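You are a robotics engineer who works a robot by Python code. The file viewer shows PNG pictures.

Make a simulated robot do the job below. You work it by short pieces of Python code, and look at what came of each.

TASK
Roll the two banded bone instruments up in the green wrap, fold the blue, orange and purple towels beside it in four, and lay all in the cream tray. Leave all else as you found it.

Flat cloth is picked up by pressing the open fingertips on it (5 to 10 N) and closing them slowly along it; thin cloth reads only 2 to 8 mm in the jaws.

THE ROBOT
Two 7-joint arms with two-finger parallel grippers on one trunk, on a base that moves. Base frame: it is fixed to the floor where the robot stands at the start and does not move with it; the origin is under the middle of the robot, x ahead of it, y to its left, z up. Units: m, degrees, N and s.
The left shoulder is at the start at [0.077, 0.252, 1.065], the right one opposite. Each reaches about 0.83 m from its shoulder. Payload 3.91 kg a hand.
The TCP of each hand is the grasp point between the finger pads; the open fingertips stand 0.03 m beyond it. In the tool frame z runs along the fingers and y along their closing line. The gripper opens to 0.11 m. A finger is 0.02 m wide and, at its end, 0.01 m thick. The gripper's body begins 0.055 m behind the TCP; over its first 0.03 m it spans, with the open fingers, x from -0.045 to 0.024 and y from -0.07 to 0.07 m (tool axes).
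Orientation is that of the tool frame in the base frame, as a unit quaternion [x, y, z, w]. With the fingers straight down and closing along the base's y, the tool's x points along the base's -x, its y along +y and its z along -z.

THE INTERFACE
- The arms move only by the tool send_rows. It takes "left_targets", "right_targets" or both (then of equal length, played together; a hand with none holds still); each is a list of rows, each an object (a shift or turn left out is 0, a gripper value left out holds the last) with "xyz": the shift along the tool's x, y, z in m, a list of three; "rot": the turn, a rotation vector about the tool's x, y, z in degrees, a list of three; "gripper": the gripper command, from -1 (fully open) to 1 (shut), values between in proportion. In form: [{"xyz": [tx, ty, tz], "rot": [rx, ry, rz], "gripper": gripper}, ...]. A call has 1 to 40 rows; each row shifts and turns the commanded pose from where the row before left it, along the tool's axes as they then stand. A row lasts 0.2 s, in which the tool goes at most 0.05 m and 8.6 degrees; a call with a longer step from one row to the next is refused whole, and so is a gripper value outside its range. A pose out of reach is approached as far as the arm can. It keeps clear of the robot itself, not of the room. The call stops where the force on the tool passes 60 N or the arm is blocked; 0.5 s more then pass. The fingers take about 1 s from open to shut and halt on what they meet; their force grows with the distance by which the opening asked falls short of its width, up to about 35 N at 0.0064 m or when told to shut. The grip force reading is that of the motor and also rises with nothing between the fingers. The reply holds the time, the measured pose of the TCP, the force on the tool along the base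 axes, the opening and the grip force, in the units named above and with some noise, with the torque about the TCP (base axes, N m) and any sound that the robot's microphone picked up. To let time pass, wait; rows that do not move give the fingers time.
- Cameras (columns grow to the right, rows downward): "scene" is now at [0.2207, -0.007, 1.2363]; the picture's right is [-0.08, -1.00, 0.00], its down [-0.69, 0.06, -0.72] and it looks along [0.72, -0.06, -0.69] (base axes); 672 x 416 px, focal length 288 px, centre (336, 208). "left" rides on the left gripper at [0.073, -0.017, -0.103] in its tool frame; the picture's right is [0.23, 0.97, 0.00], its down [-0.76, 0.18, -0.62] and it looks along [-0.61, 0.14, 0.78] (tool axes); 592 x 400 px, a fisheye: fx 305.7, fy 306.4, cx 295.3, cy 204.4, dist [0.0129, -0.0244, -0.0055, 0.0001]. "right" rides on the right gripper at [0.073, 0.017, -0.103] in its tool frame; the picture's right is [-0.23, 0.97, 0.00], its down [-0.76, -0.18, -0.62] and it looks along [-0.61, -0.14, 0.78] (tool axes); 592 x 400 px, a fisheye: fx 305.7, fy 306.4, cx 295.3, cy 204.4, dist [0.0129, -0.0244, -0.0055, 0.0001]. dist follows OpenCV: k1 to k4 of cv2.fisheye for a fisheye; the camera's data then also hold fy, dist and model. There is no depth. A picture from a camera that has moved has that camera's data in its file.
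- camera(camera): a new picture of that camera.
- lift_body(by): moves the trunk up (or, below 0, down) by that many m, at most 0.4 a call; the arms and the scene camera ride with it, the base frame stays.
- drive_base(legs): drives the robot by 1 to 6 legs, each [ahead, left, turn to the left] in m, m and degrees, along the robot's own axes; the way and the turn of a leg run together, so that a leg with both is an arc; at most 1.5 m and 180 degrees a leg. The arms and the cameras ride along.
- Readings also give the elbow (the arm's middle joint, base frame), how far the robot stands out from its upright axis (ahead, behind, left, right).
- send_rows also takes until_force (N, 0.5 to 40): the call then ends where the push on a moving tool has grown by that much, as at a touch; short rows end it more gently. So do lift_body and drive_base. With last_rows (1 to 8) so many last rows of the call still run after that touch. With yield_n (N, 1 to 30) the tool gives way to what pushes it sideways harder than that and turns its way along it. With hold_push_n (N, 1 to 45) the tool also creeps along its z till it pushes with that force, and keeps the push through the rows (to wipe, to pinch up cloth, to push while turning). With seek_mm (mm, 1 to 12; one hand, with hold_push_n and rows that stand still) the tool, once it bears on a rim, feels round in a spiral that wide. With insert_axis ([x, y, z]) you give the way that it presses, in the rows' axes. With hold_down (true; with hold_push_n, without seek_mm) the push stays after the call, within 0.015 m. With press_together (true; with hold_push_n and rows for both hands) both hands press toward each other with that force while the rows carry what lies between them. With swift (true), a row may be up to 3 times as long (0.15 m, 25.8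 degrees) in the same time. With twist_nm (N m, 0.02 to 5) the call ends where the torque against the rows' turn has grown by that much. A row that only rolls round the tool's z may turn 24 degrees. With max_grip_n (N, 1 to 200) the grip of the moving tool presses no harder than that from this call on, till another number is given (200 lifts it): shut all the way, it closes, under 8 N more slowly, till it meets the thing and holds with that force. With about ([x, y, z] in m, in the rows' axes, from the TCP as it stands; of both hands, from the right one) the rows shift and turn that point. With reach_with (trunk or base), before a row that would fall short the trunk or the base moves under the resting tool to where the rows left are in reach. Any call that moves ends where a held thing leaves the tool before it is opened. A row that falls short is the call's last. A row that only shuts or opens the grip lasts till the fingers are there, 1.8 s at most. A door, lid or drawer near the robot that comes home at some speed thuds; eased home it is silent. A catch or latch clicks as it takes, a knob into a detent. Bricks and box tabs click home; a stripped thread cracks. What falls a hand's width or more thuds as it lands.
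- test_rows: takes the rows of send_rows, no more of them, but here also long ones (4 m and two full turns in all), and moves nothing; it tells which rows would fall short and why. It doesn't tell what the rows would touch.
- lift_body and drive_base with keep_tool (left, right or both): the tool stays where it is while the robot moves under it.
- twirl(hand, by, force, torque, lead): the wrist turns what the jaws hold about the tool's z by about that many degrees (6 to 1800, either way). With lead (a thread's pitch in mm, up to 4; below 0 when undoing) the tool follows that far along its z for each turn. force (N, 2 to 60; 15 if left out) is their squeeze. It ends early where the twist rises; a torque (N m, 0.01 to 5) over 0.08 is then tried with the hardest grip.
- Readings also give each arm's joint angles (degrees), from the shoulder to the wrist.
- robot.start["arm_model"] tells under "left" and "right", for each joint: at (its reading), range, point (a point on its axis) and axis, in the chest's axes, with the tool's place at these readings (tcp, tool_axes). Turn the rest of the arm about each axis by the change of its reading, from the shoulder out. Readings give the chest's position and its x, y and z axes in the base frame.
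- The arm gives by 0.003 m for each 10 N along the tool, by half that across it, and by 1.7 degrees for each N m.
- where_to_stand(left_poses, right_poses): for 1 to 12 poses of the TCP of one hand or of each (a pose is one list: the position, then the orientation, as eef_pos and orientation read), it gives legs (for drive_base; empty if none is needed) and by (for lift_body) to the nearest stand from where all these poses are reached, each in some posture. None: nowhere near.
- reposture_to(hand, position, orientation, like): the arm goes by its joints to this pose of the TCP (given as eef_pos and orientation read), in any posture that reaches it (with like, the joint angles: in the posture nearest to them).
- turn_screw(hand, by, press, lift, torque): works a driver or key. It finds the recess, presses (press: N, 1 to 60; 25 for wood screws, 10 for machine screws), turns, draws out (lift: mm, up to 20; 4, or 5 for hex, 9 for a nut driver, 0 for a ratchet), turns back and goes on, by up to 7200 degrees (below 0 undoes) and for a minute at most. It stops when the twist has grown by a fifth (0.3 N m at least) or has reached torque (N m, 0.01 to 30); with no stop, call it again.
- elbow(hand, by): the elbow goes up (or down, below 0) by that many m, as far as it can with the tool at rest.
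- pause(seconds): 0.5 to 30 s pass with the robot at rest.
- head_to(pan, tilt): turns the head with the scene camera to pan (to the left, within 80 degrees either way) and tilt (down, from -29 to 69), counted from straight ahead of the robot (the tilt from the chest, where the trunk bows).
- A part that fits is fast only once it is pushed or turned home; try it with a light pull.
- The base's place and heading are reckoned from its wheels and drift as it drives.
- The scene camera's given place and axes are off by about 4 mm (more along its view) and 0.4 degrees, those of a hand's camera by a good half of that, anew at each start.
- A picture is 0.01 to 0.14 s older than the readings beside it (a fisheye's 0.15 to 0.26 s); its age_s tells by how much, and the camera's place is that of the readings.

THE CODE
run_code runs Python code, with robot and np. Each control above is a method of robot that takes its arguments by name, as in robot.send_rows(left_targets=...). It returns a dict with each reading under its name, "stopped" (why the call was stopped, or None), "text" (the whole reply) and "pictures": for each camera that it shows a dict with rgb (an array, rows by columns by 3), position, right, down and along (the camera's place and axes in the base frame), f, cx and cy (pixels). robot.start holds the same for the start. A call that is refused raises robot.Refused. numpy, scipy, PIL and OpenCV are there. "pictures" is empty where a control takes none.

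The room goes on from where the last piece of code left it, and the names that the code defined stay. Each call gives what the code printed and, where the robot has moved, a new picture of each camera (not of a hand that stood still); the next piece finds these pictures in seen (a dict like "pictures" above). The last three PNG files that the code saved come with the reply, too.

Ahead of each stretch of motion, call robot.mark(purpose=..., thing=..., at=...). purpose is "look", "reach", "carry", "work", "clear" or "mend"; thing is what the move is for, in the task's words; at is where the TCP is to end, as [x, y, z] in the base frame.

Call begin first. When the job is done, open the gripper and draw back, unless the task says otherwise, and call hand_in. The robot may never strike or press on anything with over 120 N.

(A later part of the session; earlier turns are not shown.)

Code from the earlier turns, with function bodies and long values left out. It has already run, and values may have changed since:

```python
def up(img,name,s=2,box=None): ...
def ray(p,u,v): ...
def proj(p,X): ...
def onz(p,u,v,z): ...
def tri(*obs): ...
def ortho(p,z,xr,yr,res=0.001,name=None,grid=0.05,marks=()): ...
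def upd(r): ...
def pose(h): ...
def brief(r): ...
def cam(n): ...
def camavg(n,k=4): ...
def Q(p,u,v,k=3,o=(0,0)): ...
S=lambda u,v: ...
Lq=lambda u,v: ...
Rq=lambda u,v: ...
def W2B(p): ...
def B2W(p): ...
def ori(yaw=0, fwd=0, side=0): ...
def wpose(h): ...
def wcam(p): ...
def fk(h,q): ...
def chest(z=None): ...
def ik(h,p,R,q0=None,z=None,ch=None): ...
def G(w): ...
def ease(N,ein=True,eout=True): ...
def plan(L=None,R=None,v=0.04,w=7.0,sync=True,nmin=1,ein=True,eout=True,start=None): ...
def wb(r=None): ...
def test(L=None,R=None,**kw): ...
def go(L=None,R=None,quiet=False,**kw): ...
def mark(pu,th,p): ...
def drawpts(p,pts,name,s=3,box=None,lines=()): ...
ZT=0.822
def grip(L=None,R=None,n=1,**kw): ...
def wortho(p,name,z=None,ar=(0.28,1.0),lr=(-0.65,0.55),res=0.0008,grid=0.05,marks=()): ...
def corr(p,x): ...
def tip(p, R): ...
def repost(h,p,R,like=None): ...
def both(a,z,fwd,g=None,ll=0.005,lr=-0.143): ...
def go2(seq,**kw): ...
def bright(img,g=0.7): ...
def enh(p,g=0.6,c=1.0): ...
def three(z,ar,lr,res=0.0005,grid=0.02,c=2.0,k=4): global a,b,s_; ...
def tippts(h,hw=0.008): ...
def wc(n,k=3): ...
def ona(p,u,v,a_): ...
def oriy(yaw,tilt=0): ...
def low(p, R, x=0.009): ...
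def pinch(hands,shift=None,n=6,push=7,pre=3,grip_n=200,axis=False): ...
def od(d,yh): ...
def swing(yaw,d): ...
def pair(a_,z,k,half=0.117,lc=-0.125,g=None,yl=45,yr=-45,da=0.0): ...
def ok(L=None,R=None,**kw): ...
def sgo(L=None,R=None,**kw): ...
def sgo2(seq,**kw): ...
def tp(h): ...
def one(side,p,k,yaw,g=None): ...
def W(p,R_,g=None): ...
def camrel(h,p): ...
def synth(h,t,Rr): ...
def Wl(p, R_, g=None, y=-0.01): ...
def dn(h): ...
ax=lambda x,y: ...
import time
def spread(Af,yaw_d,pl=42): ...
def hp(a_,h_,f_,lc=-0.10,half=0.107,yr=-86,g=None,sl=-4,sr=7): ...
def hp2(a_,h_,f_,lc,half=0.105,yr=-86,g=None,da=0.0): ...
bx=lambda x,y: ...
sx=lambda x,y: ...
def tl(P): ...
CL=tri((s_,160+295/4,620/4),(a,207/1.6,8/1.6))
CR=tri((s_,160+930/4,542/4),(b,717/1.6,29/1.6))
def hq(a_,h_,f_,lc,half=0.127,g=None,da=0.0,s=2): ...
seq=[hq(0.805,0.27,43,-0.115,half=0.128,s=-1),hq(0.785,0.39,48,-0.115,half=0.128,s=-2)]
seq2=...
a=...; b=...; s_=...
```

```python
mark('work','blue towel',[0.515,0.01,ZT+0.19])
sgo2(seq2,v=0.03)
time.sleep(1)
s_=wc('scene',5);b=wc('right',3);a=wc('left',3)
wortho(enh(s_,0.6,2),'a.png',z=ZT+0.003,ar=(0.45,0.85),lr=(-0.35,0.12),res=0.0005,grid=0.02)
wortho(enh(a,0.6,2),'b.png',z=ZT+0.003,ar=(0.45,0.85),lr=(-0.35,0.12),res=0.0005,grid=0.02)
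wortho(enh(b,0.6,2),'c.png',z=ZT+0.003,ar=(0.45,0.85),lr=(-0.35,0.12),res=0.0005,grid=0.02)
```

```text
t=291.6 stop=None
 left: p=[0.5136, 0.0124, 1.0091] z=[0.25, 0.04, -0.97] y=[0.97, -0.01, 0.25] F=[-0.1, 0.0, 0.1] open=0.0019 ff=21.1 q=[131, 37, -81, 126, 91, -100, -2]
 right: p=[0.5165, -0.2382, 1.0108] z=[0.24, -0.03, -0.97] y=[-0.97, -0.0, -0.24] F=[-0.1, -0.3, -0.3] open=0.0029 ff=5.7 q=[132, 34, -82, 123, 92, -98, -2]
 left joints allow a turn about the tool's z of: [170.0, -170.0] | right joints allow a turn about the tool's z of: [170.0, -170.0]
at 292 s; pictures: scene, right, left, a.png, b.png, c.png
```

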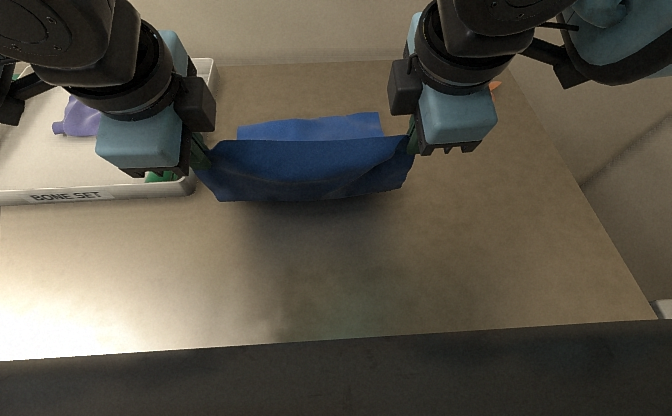

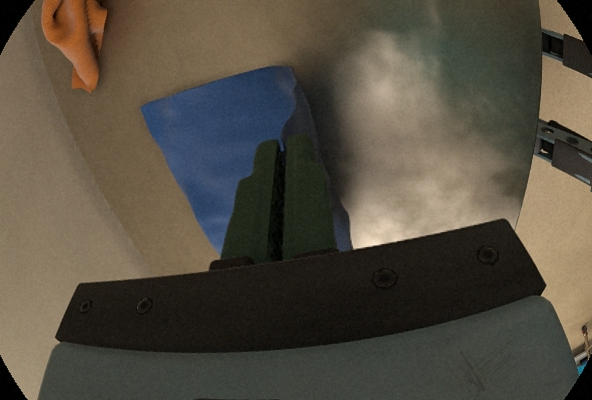

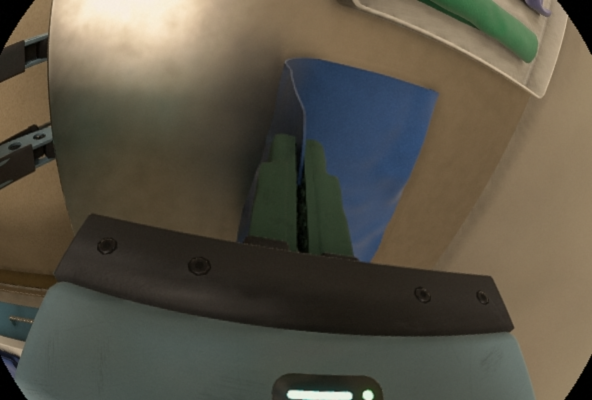

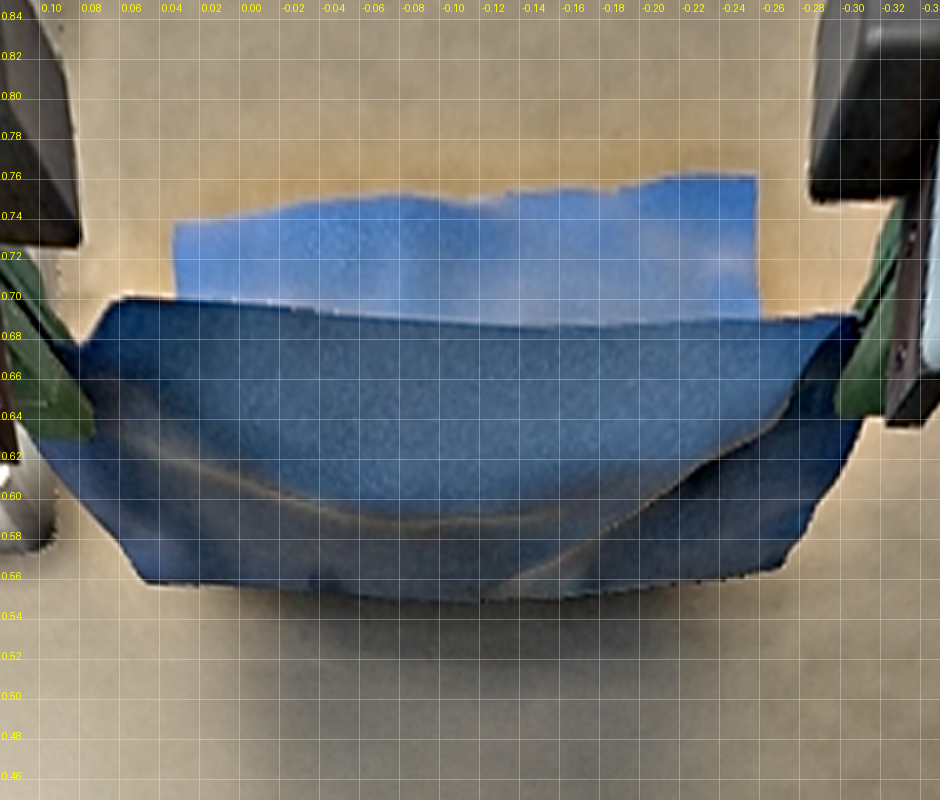

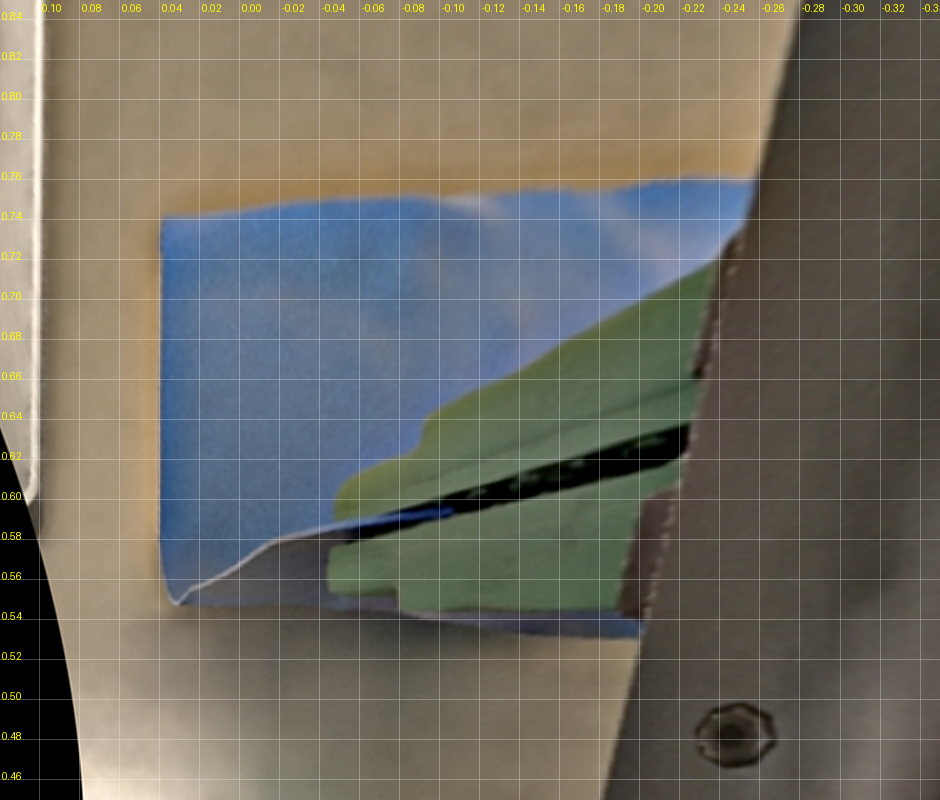

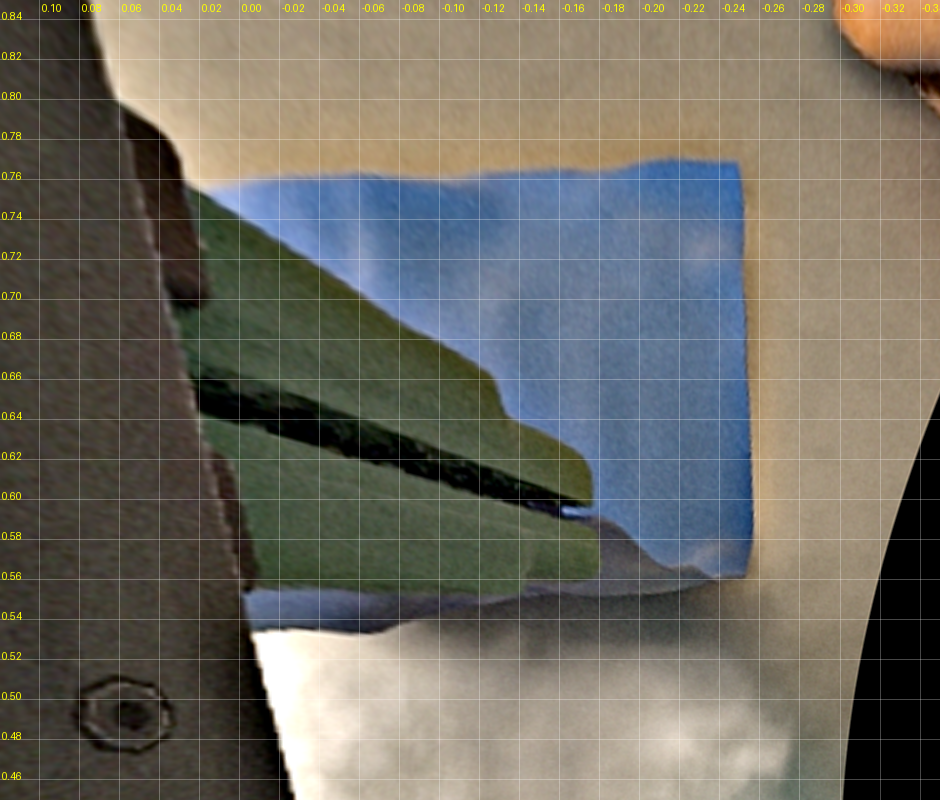

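```python
mark('work','blue towel',[0.71,0.017,ZT+0.05])
def h2(aL,aR,h_,f_,lL=0.016,lR=-0.237,g=None,yw=0):
    return W((aL,lL,h_),ori(-90+yw,f_,0),g),W((aR,lR,h_),ori(90+yw,f_,0),g)
seq=[h2(0.585,0.598,0.145,10,0.014,-0.238,yw=1),h2(0.655,0.678,0.10,5,yw=3),h2(0.695,0.724,0.05,2,yw=4),h2(0.706,0.737,0.024,1,yw=4)]
sgo2(seq,v=0.028)
time.sleep(0.5)
s_=wc('scene',5);b=wc('right',3);a=wc('left',3)
wortho(enh(s_,0.6,2),'a.png',z=ZT+0.003,ar=(0.48,0.85),lr=(-0.35,0.12),res=0.0005,grid=0.02)
wortho(enh(a,0.6,2),'b.png',z=ZT+0.003,ar=(0.52,0.80),lr=(-0.15,0.1),res=0.0004,grid=0.02)
wortho(enh(b,0.6,2),'c.png',z=ZT+0.003,ar=(0.52,0.82),lr=(-0.32,-0.07),res=0.0004,grid=0.02)
```

```text
t=294.9 stop=None
 left: p=[0.7056, 0.0142, 0.875] z=[0.01, 0.0, -1.0] y=[1.0, 0.06, 0.01] F=[0.2, 0.1, -0.1] open=0.0019 ff=20.9 q=[116, 22, -87, 72, 85, -90, -36]
 right: p=[0.7362, -0.2377, 0.8759] z=[0.02, -0.0, -1.0] y=[-1.0, -0.07, -0.02] F=[-0.4, -0.1, -0.2] open=0.0029 ff=5.7 q=[118, 14, -89, 57, 87, -88, -51]
 left joints allow a turn about the tool's z of: [130.0, -210.0] | right joints allow a turn about the tool's z of: [220.0, -120.0]
at 295 s; pictures: scene, right, left, a.png, b.png, c.png
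```

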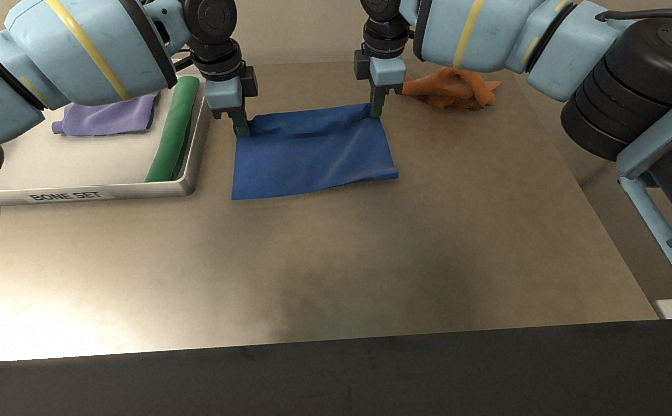

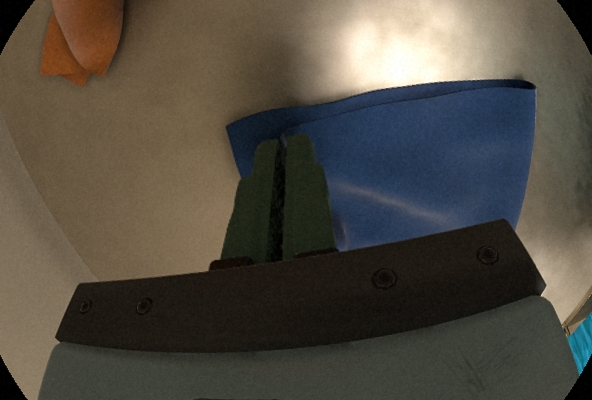

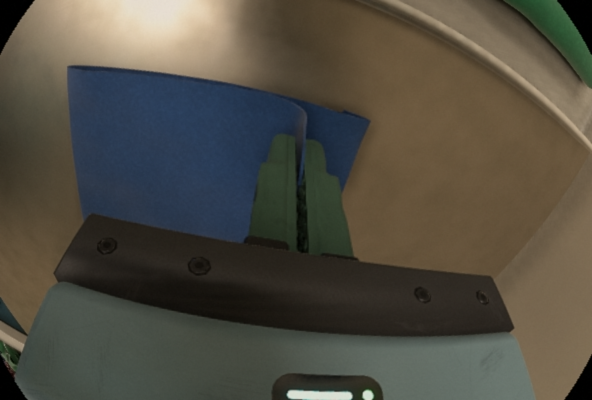

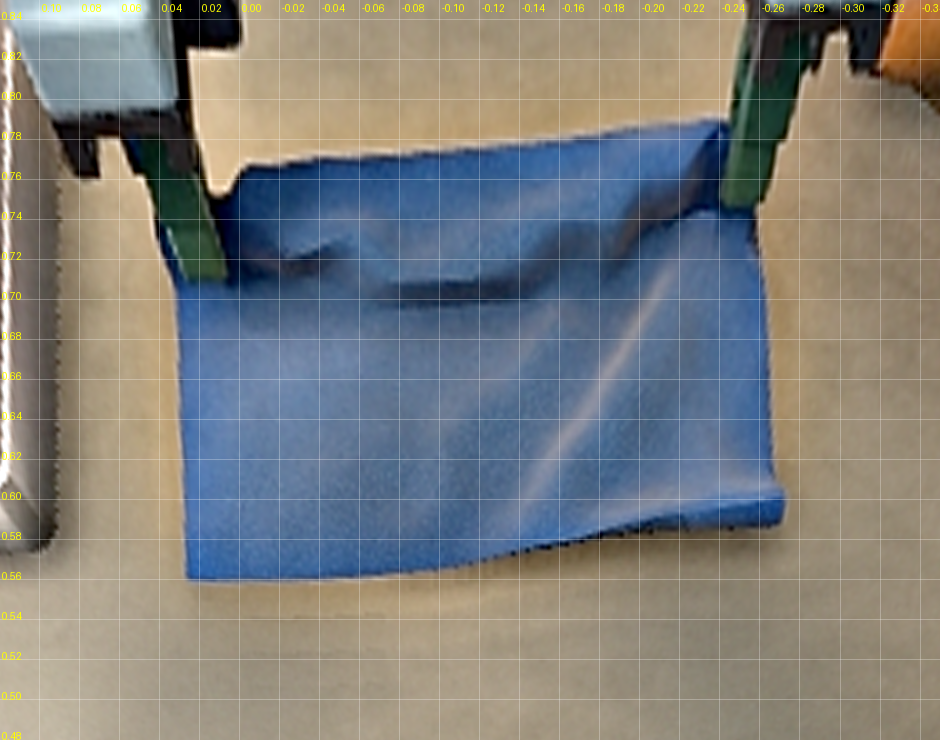

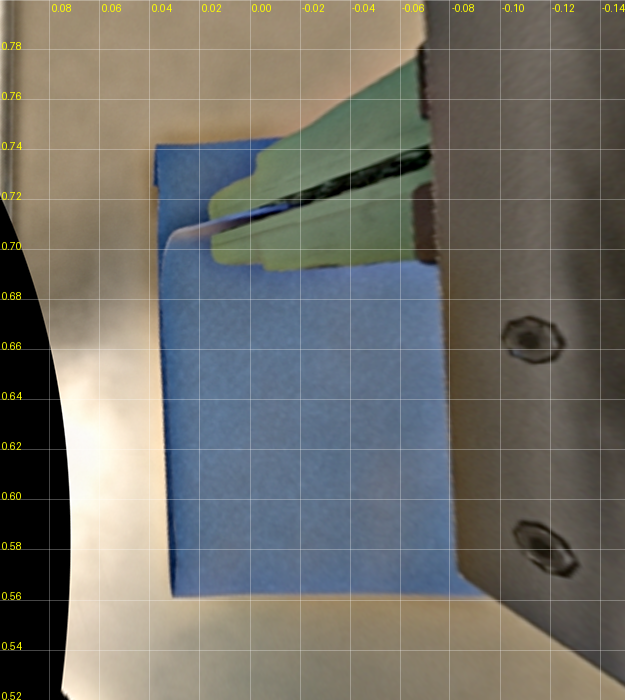

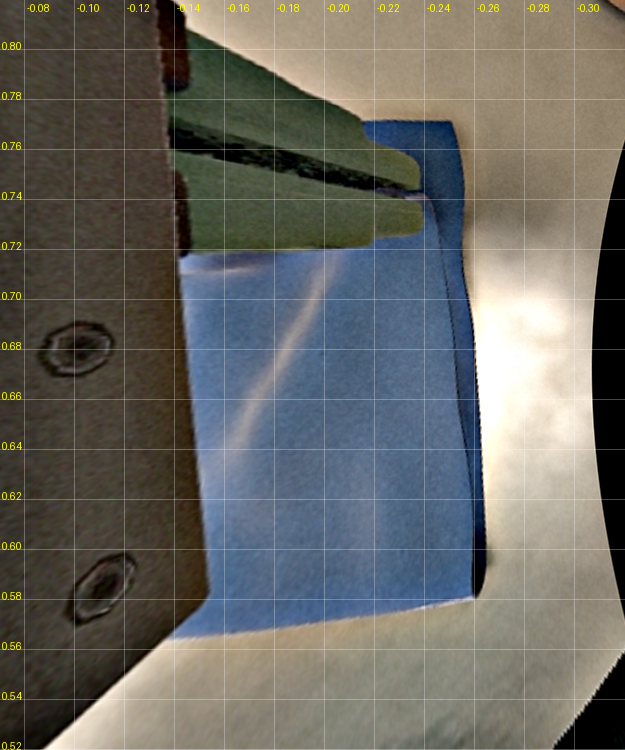

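```python
mark('clear','blue towel',[0.745,0.0,ZT+0.11])
seq=[h2(0.708,0.742,0.014,1,0.017,-0.240,yw=4)]
go2(seq,quiet=True,v=0.02)
seq=[h2(0.712,0.746,0.014,1,0.017,-0.240,g=0.008,yw=4),h2(0.728,0.762,0.016,4,0.017,-0.240,g=0.036,yw=4),h2(0.745,0.775,0.035,7,0.017,-0.24,g=0.045,yw=4),(W((0.74,0.0,0.09),ori(-105,6),0.05),W((0.745,-0.23,0.09),ori(75,6),0.05))]
sgo2(seq,v=0.02)
time.sleep(0.5)
s_=wc('scene',5);b=wc('right',3);a=wc('left',3)
wortho(enh(s_,0.6,2),'a.png',z=ZT+0.004,ar=(0.50,0.82),lr=(-0.32,0.1),res=0.0004,grid=0.02)
wortho(enh(a,0.6,2),'b.png',z=ZT+0.004,ar=(0.52,0.80),lr=(-0.2,0.1),res=0.0004,grid=0.02)
wortho(enh(b,0.6,2),'c.png',z=ZT+0.004,ar=(0.52,0.82),lr=(-0.32,-0.02),res=0.0004,grid=0.02)
```

```text
t=298.0 stop=None
 left: p=[0.7373, -0.0001, 0.9424] z=[0.1, 0.0, -0.99] y=[0.96, -0.26, 0.1] F=[0.3, 0.0, -0.1] open=0.0485 ff=0.1 q=[123, 18, -85, 64, 85, -92, -58]
 right: p=[0.7409, -0.2312, 0.942] z=[0.11, 0.0, -0.99] y=[-0.96, 0.25, -0.1] F=[-0.2, -0.1, -0.1] open=0.0485 ff=0.0 q=[124, 15, -87, 61, 86, -90, -30]
 left joints allow a turn about the tool's z of: [110.0, -230.0] | right joints allow a turn about the tool's z of: [200.0, -140.0]
at 298 s; pictures: scene, right, left, a.png, b.png, c.png
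```

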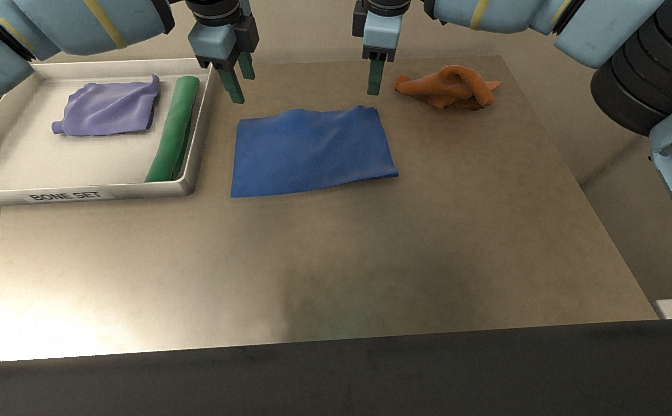

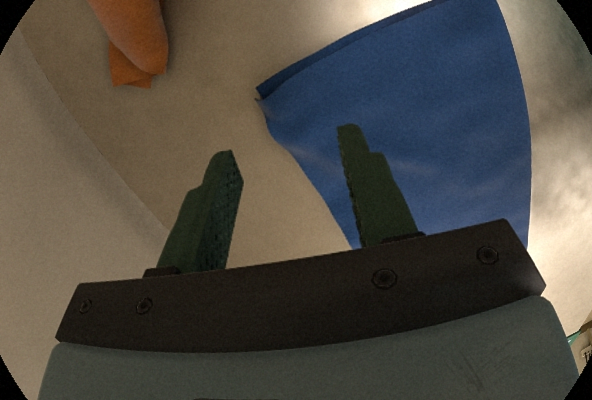

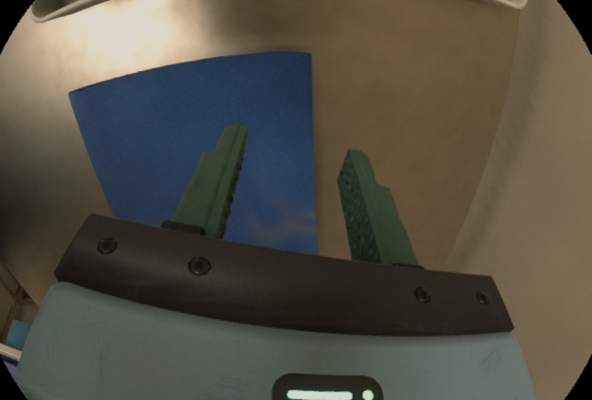

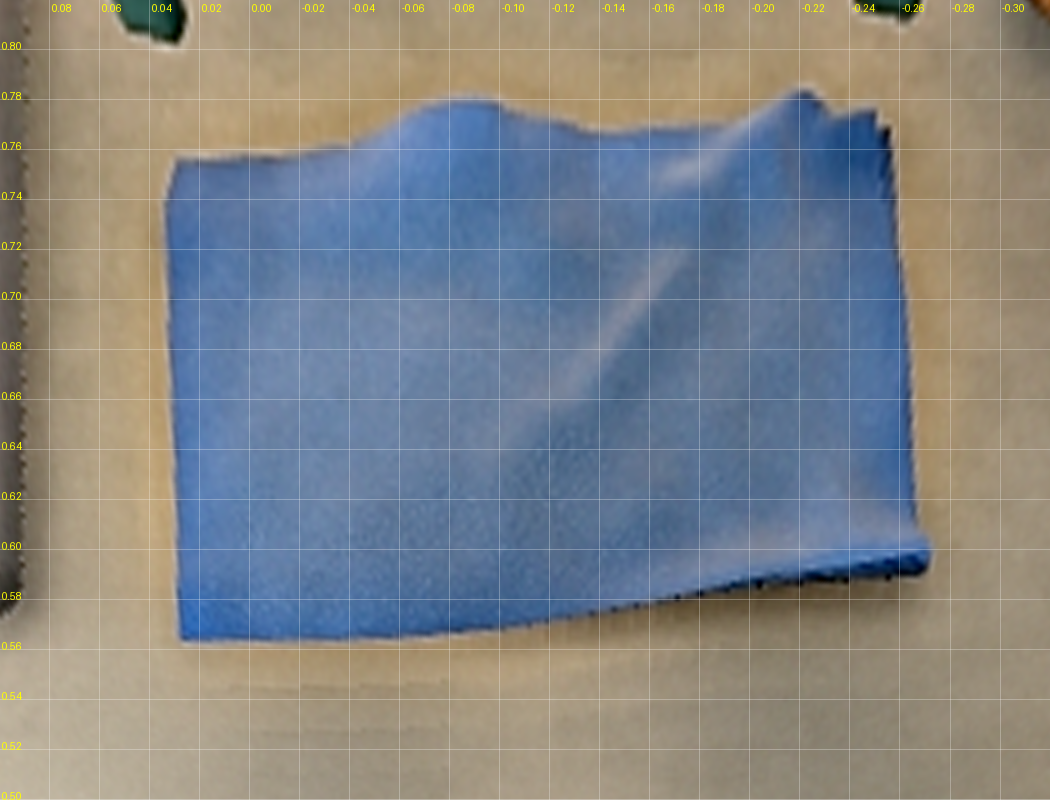

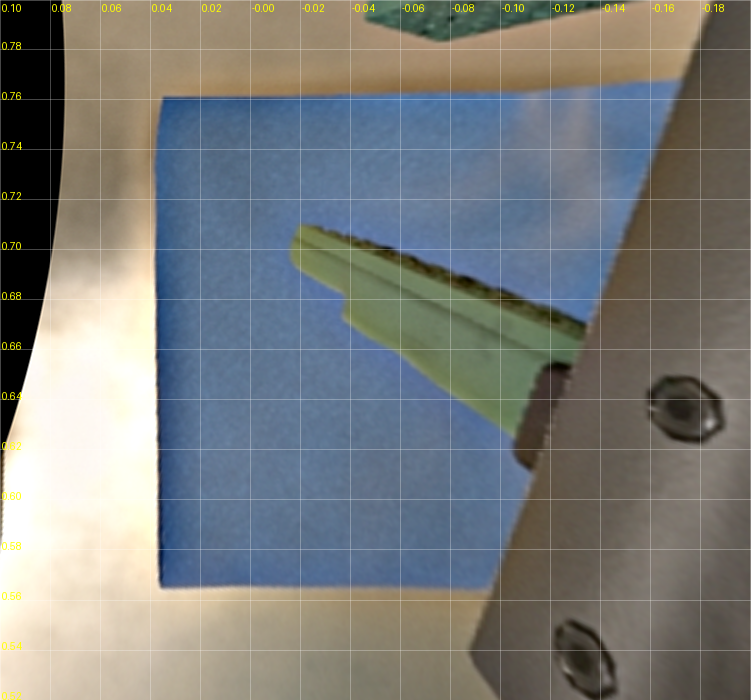

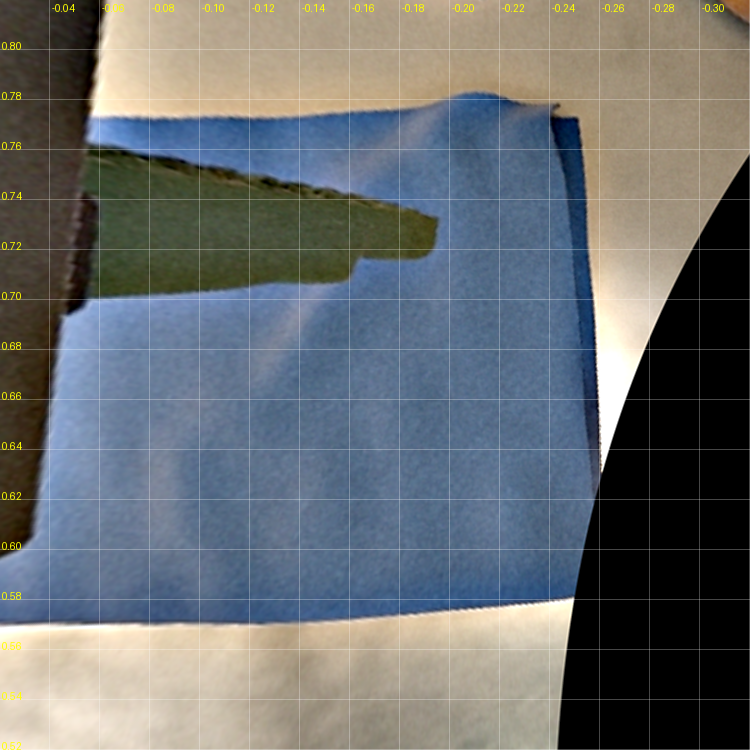

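```python
mark('reach','blue towel',[0.728,-0.106,ZT+0.04])
RL=ori(-177,0);RR=ori(3,0)
Lw=[W((0.738,-0.04,0.085),ori(-140,3),0.05),W((0.73,-0.10,0.05),ori(-172,0),0.05),W((0.729,-0.106,0.014),RL,0.05)]
Rw=[W((0.64,-0.20,0.085),ori(35,2),0.05),W((0.592,-0.125,0.05),ori(6,0),0.05),W((0.592,-0.115,0.014),RR,0.05)]
test(L=Lw,R=Rw)
```

```text
14 rows: every row is in reach
at 298 s; pictures: scene
```

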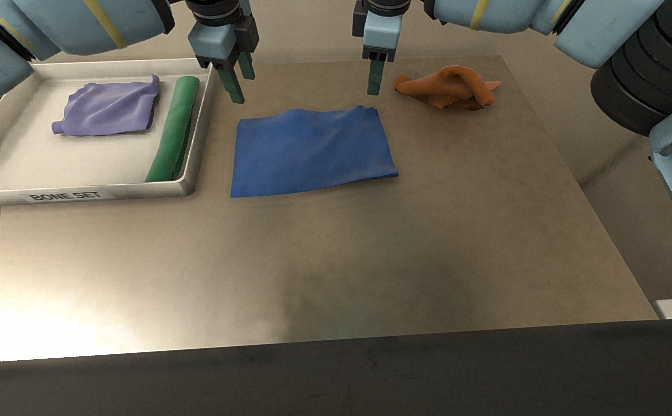

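```python
sgo(L=Lw,R=Rw,v=0.03)
s_=wc('scene',4);b=wc('right',3);a=wc('left',3)
def fm(h,w):
    p,R_=wpose(h);return [p+R_.apply([x,y,0.03]) for y in(-w/2,w/2) for x in(-0.01,0.01)]
wortho(enh(a,0.6,2),'b.png',z=ZT+0.004,ar=(0.52,0.82),lr=(-0.30,0.08),res=0.0005,grid=0.02,marks=fm('left',0.05))
wortho(enh(b,0.6,2),'c.png',z=ZT+0.004,ar=(0.52,0.82),lr=(-0.30,0.08),res=0.0005,grid=0.02,marks=fm('right',0.05))
```

```text
t=301.2 stop=None
 left: p=[0.7293, -0.1064, 0.8664] z=[-0.0, -0.0, -1.0] y=[0.05, -1.0, 0.0] F=[0.3, 0.1, 0.1] open=0.0485 ff=0.1 q=[116, -2, -87, 43, 85, -89, -132]
 right: p=[0.5934, -0.1135, 0.8656] z=[-0.0, 0.0, -1.0] y=[-0.05, 1.0, 0.0] F=[-0.2, -0.1, -0.2] open=0.0485 ff=0.0 q=[116, 10, -90, 87, 86, -89, 73]
 left joints allow a turn about the tool's z of: [40.0, -300.0] | right joints allow a turn about the tool's z of: [100.0, -240.0]
at 301 s; pictures: scene, right, left, b.png, c.png
```

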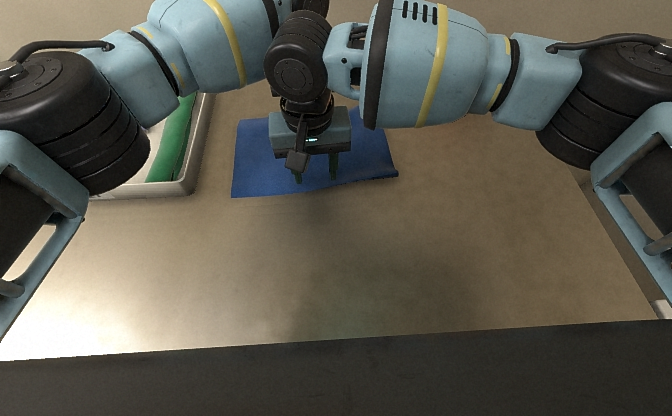

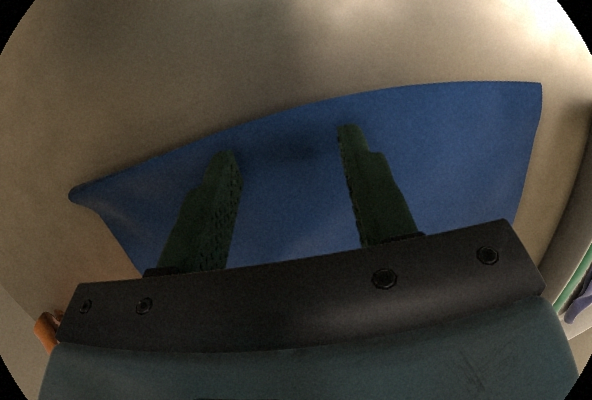

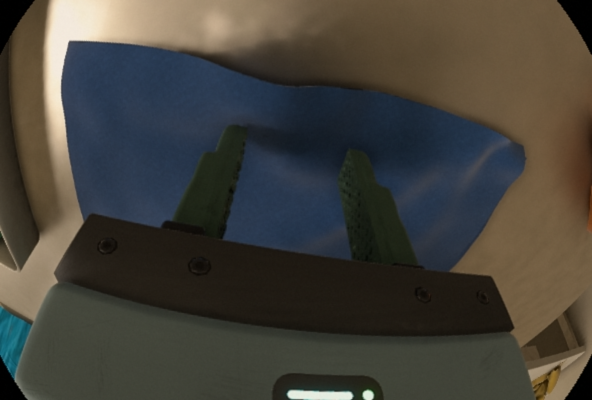

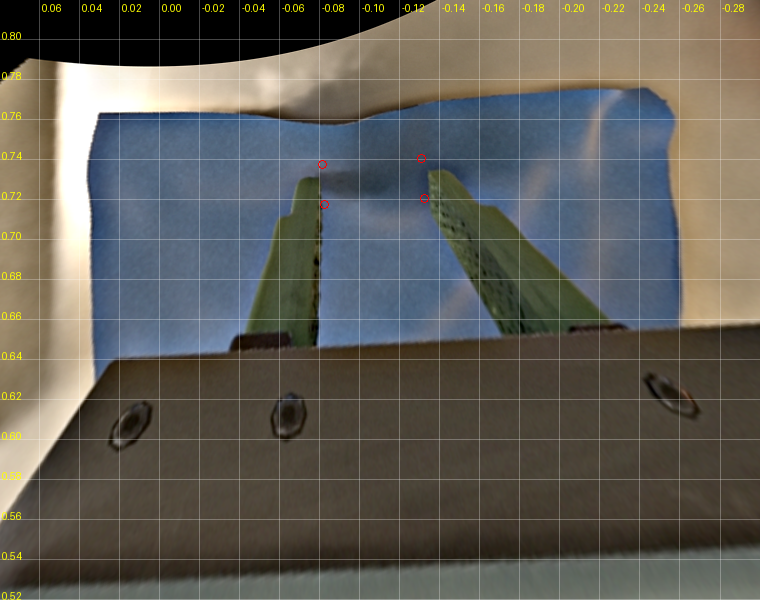

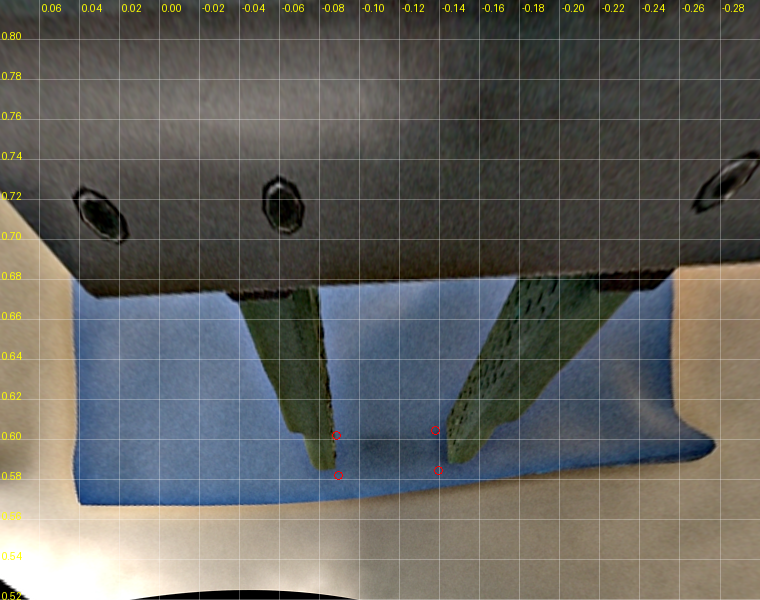

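```python
go(L=[W((0.730,-0.110,0.008),RL)],R=[W((0.594,-0.110,0.008),RR)],quiet=True)
pinch(['left','right'],n=12,push=9)
b=wc('right',3);a=wc('left',3)
up(enh(a,0.55,1.6)['rgb'],'b.png',1.6)
up(enh(b,0.55,1.6)['rgb'],'c.png',1.6)
```

```text
t=306.4 stop=None
 left: p=[0.7295, -0.1101, 0.855] z=[0.01, -0.0, -1.0] y=[0.05, -1.0, 0.0] F=[0.3, -0.4, 9.1] open=0.0041 ff=34.7 q=[115, -2, -87, 43, 84, -88, -132]
 right: p=[0.5936, -0.11, 0.8517] z=[0.01, -0.0, -1.0] y=[-0.05, 1.0, -0.0] F=[-0.5, -0.9, 9.3] open=0.0038 ff=35.0 q=[115, 10, -91, 86, 84, -88, 73]
 left joints allow a turn about the tool's z of: [40.0, -300.0] | right joints allow a turn about the tool's z of: [100.0, -240.0]
at 306 s; pictures: scene, right, left, b.png, c.png
```

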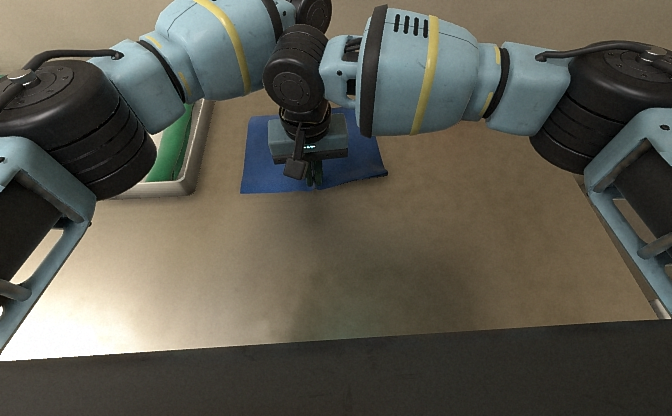

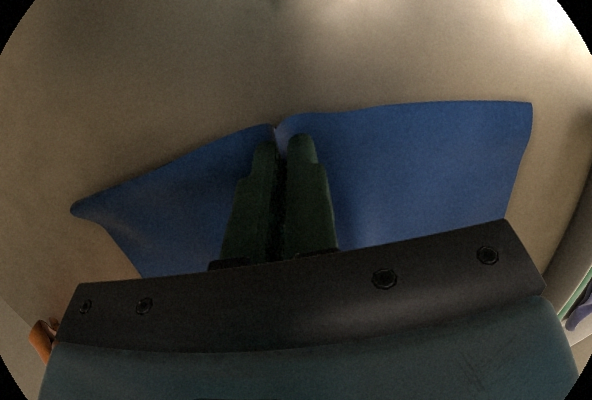

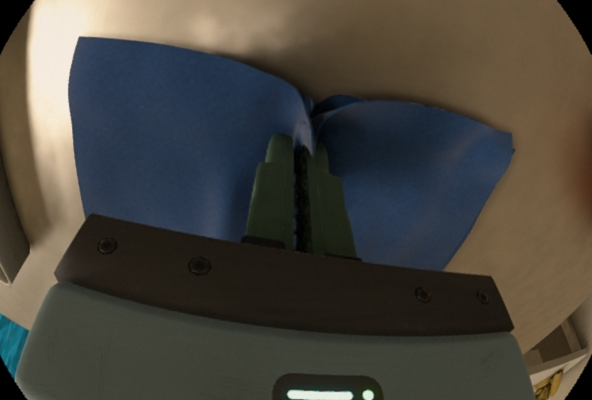

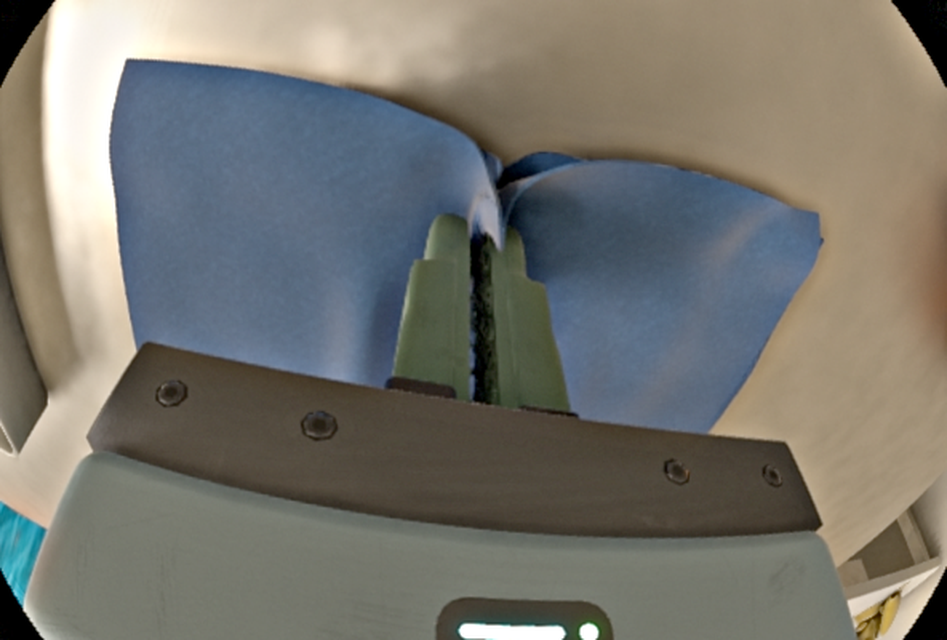

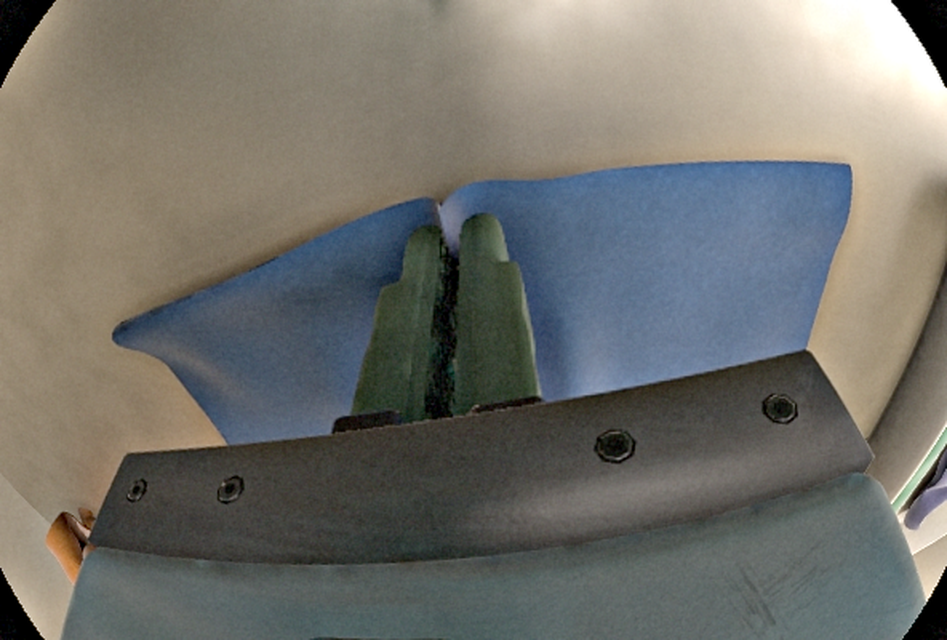

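```python
mark('work','blue towel',[0.52,-0.04,ZT+0.19])
def duo(c,h_,ang,f_=0,half=0.068,g=None,dz=0.003):
    # ang: 90 = left hand far, 0 = side by side
    u=np.array([np.sin(np.radians(ang)),np.cos(np.radians(ang))]);c=np.array(c)
    off=np.array([0.004,0.003])*(1-ang/90)
    return W((*(c+u*half),h_+dz/2),ori(-90-ang+3*ang/90,f_),g),W((*(c-u*half+off),h_-dz/2),ori(90-ang+3*ang/90,f_),g)
seq=[duo((0.661,-0.11),0.05,90),duo((0.655,-0.11),0.125,89),duo((0.625,-0.11),0.16,72),duo((0.57,-0.11),0.16,35,4),duo((0.525,-0.11),0.155,0,10)]
sgo2(seq,v=0.03)
time.sleep(1.5)
s_=wc('scene',4);b=wc('right',3);a=wc('left',3)
up(enh(s_,0.55,1.8)['rgb'],'a.png',4,(170,80,470,300))
up(enh(a,0.55,1.6)['rgb'],'b.png',2)
up(enh(b,0.55,1.6)['rgb'],'c.png',2)
```

```text
t=310.9 stop=None
 left: p=[0.5212, -0.0417, 1.0045] z=[0.17, 0.0, -0.99] y=[0.99, -0.0, 0.17] F=[0.0, 0.1, -0.2] open=0.0038 ff=35.4 q=[127, 28, -78, 117, 92, -101, 0]
 right: p=[0.5244, -0.1753, 1.0002] z=[0.17, 0.0, -0.99] y=[-0.99, 0.0, -0.17] F=[-0.1, -0.7, -0.2] open=0.0036 ff=35.2 q=[129, 24, -81, 114, 92, -98, 0]
 left joints allow a turn about the tool's z of: [170.0, -170.0] | right joints allow a turn about the tool's z of: [170.0, -170.0]
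at 312 s; pictures: scene, right, left, a.png, b.png, c.png
```

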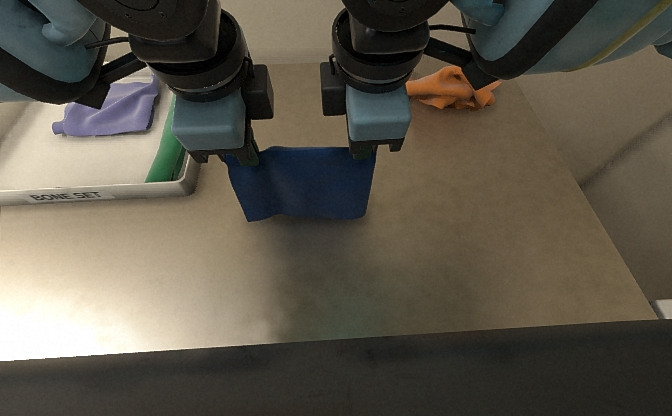

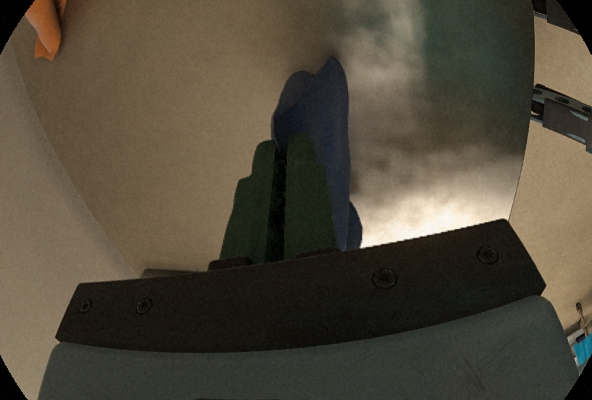

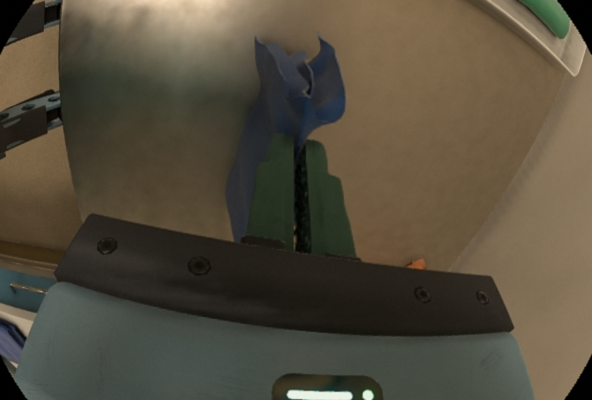

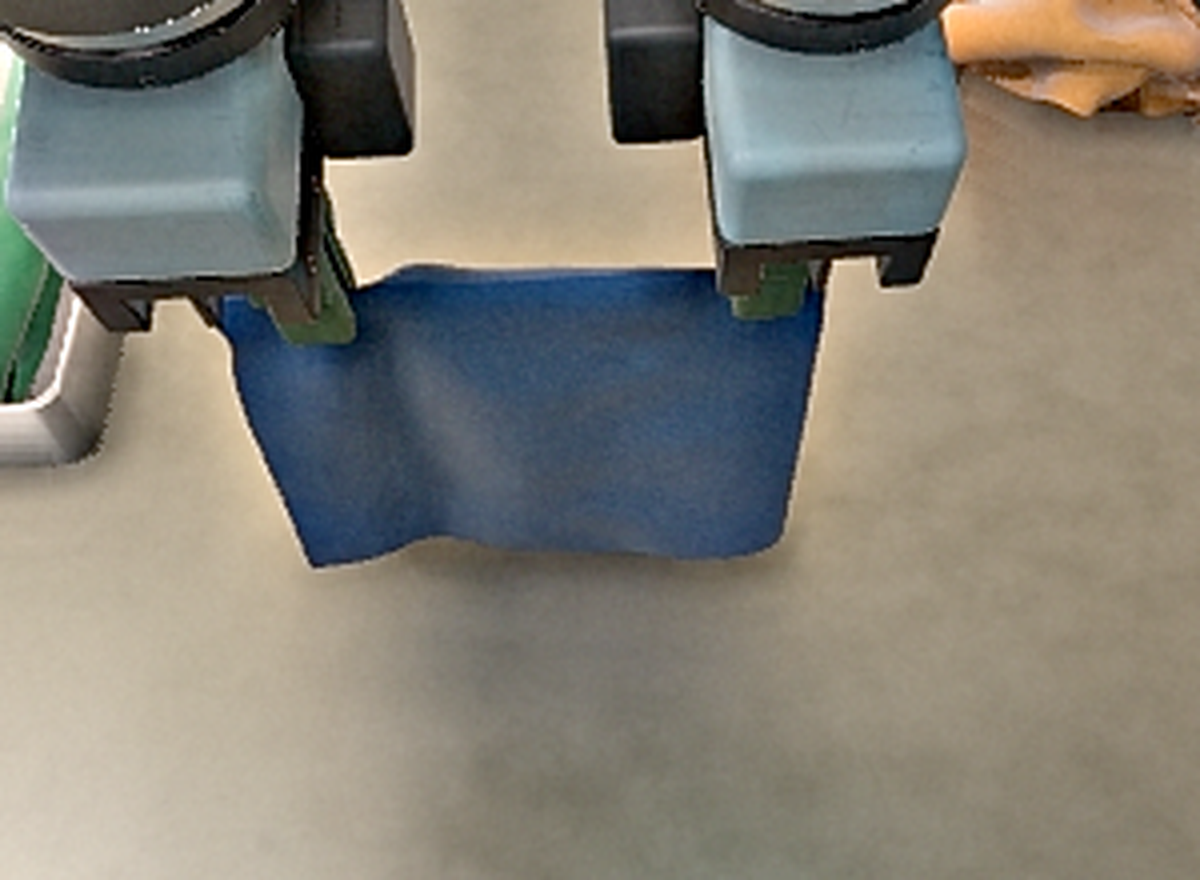

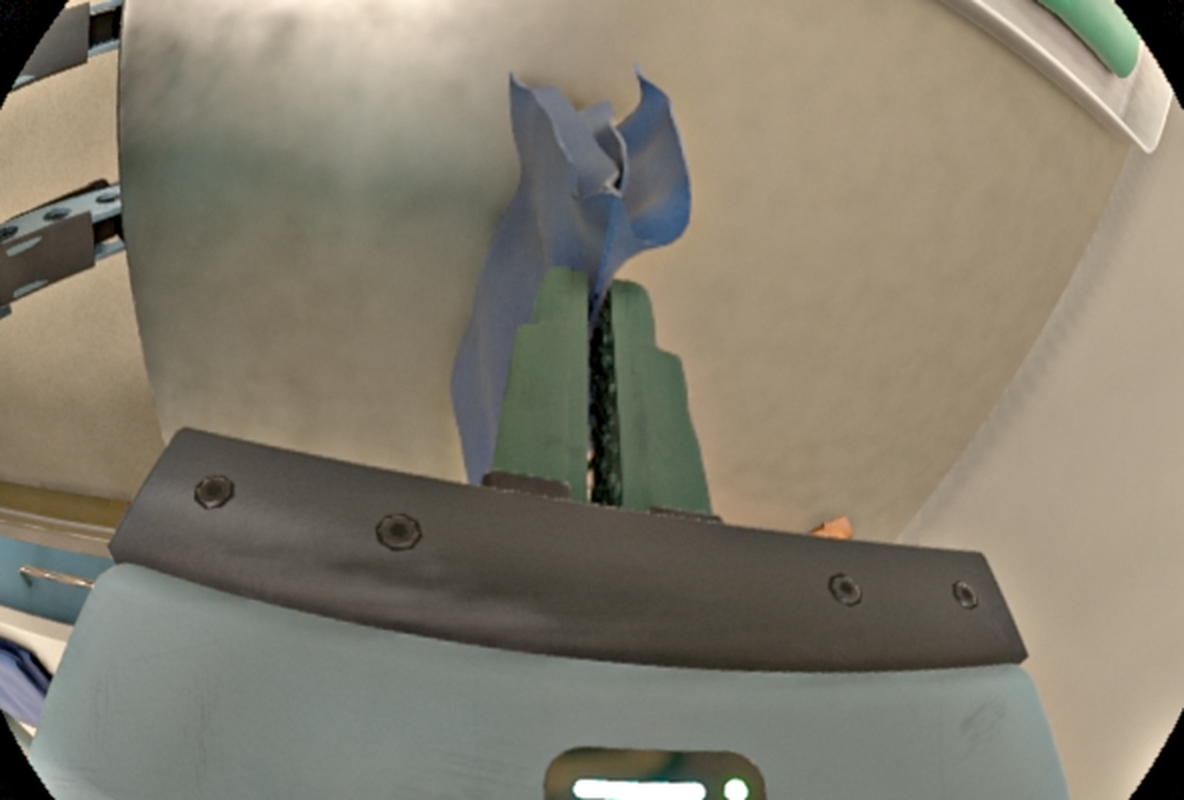

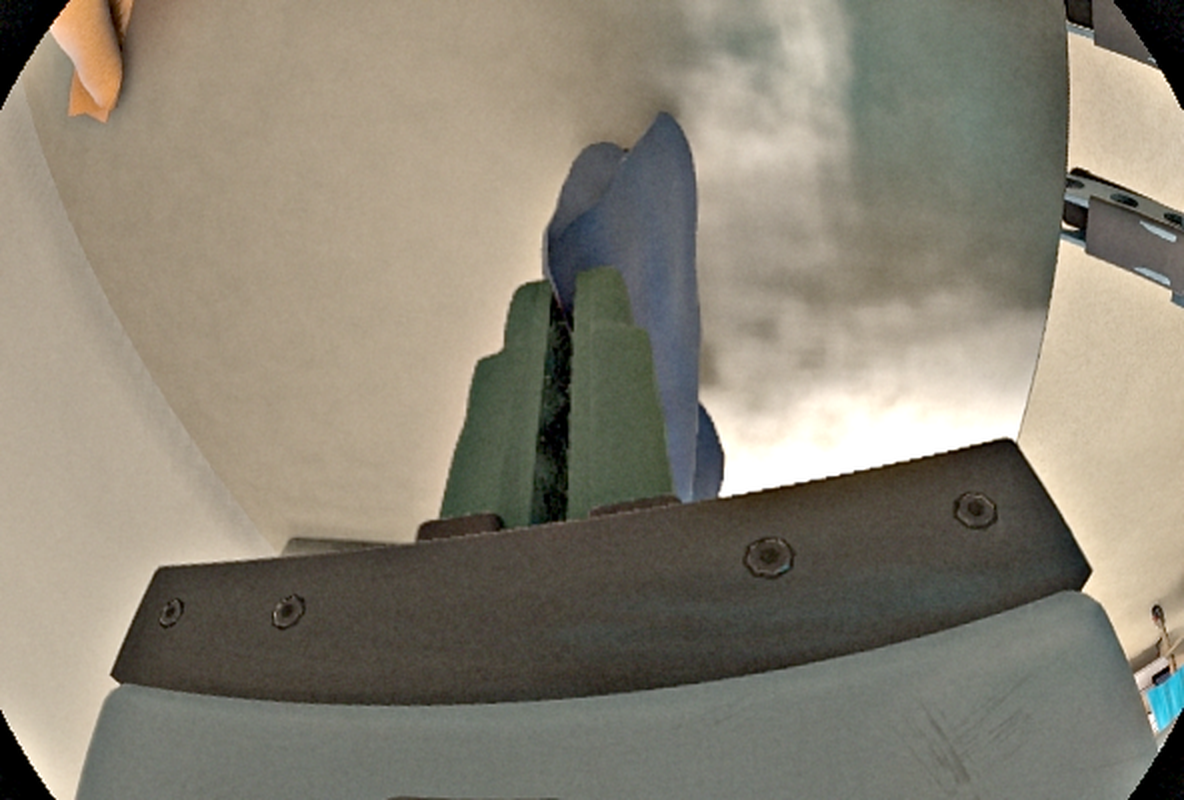

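```python
mark('carry','blue towel',[0.525,0.305,ZT+0.185])
r=upd(robot.drive_base(legs=[[0.0,0.35,0]]));wb()
time.sleep(1)
s_=wc('scene',4);b=wc('right',3);a=wc('left',3)
up(enh(s_,0.7,1.4)['rgb'],'a.png',2)
wortho(enh(a,0.7,1.6),'b.png',z=ZT+0.004,ar=(0.45,0.95),lr=(0.05,0.55),res=0.0006,grid=0.02)
wortho(enh(b,0.7,1.6),'c.png',z=ZT+0.004,ar=(0.45,0.95),lr=(0.05,0.55),res=0.0006,grid=0.02)
```

```text
t=315.4 stop=None
 left: p=[0.5286, 0.3084, 1.0049] z=[0.17, 0.0, -0.99] y=[0.99, -0.01, 0.17] F=[0.1, 0.3, -0.3] open=0.0038 ff=34.8 q=[127, 28, -78, 117, 92, -101, 0]
 right: p=[0.531, 0.1746, 1.0001] z=[0.17, 0.0, -0.99] y=[-0.99, 0.0, -0.17] F=[-0.5, -0.6, -0.2] open=0.0036 ff=35.8 q=[129, 24, -81, 114, 92, -98, 0]
at 315 s; pictures: scene, right, left, a.png, b.png, c.png
```

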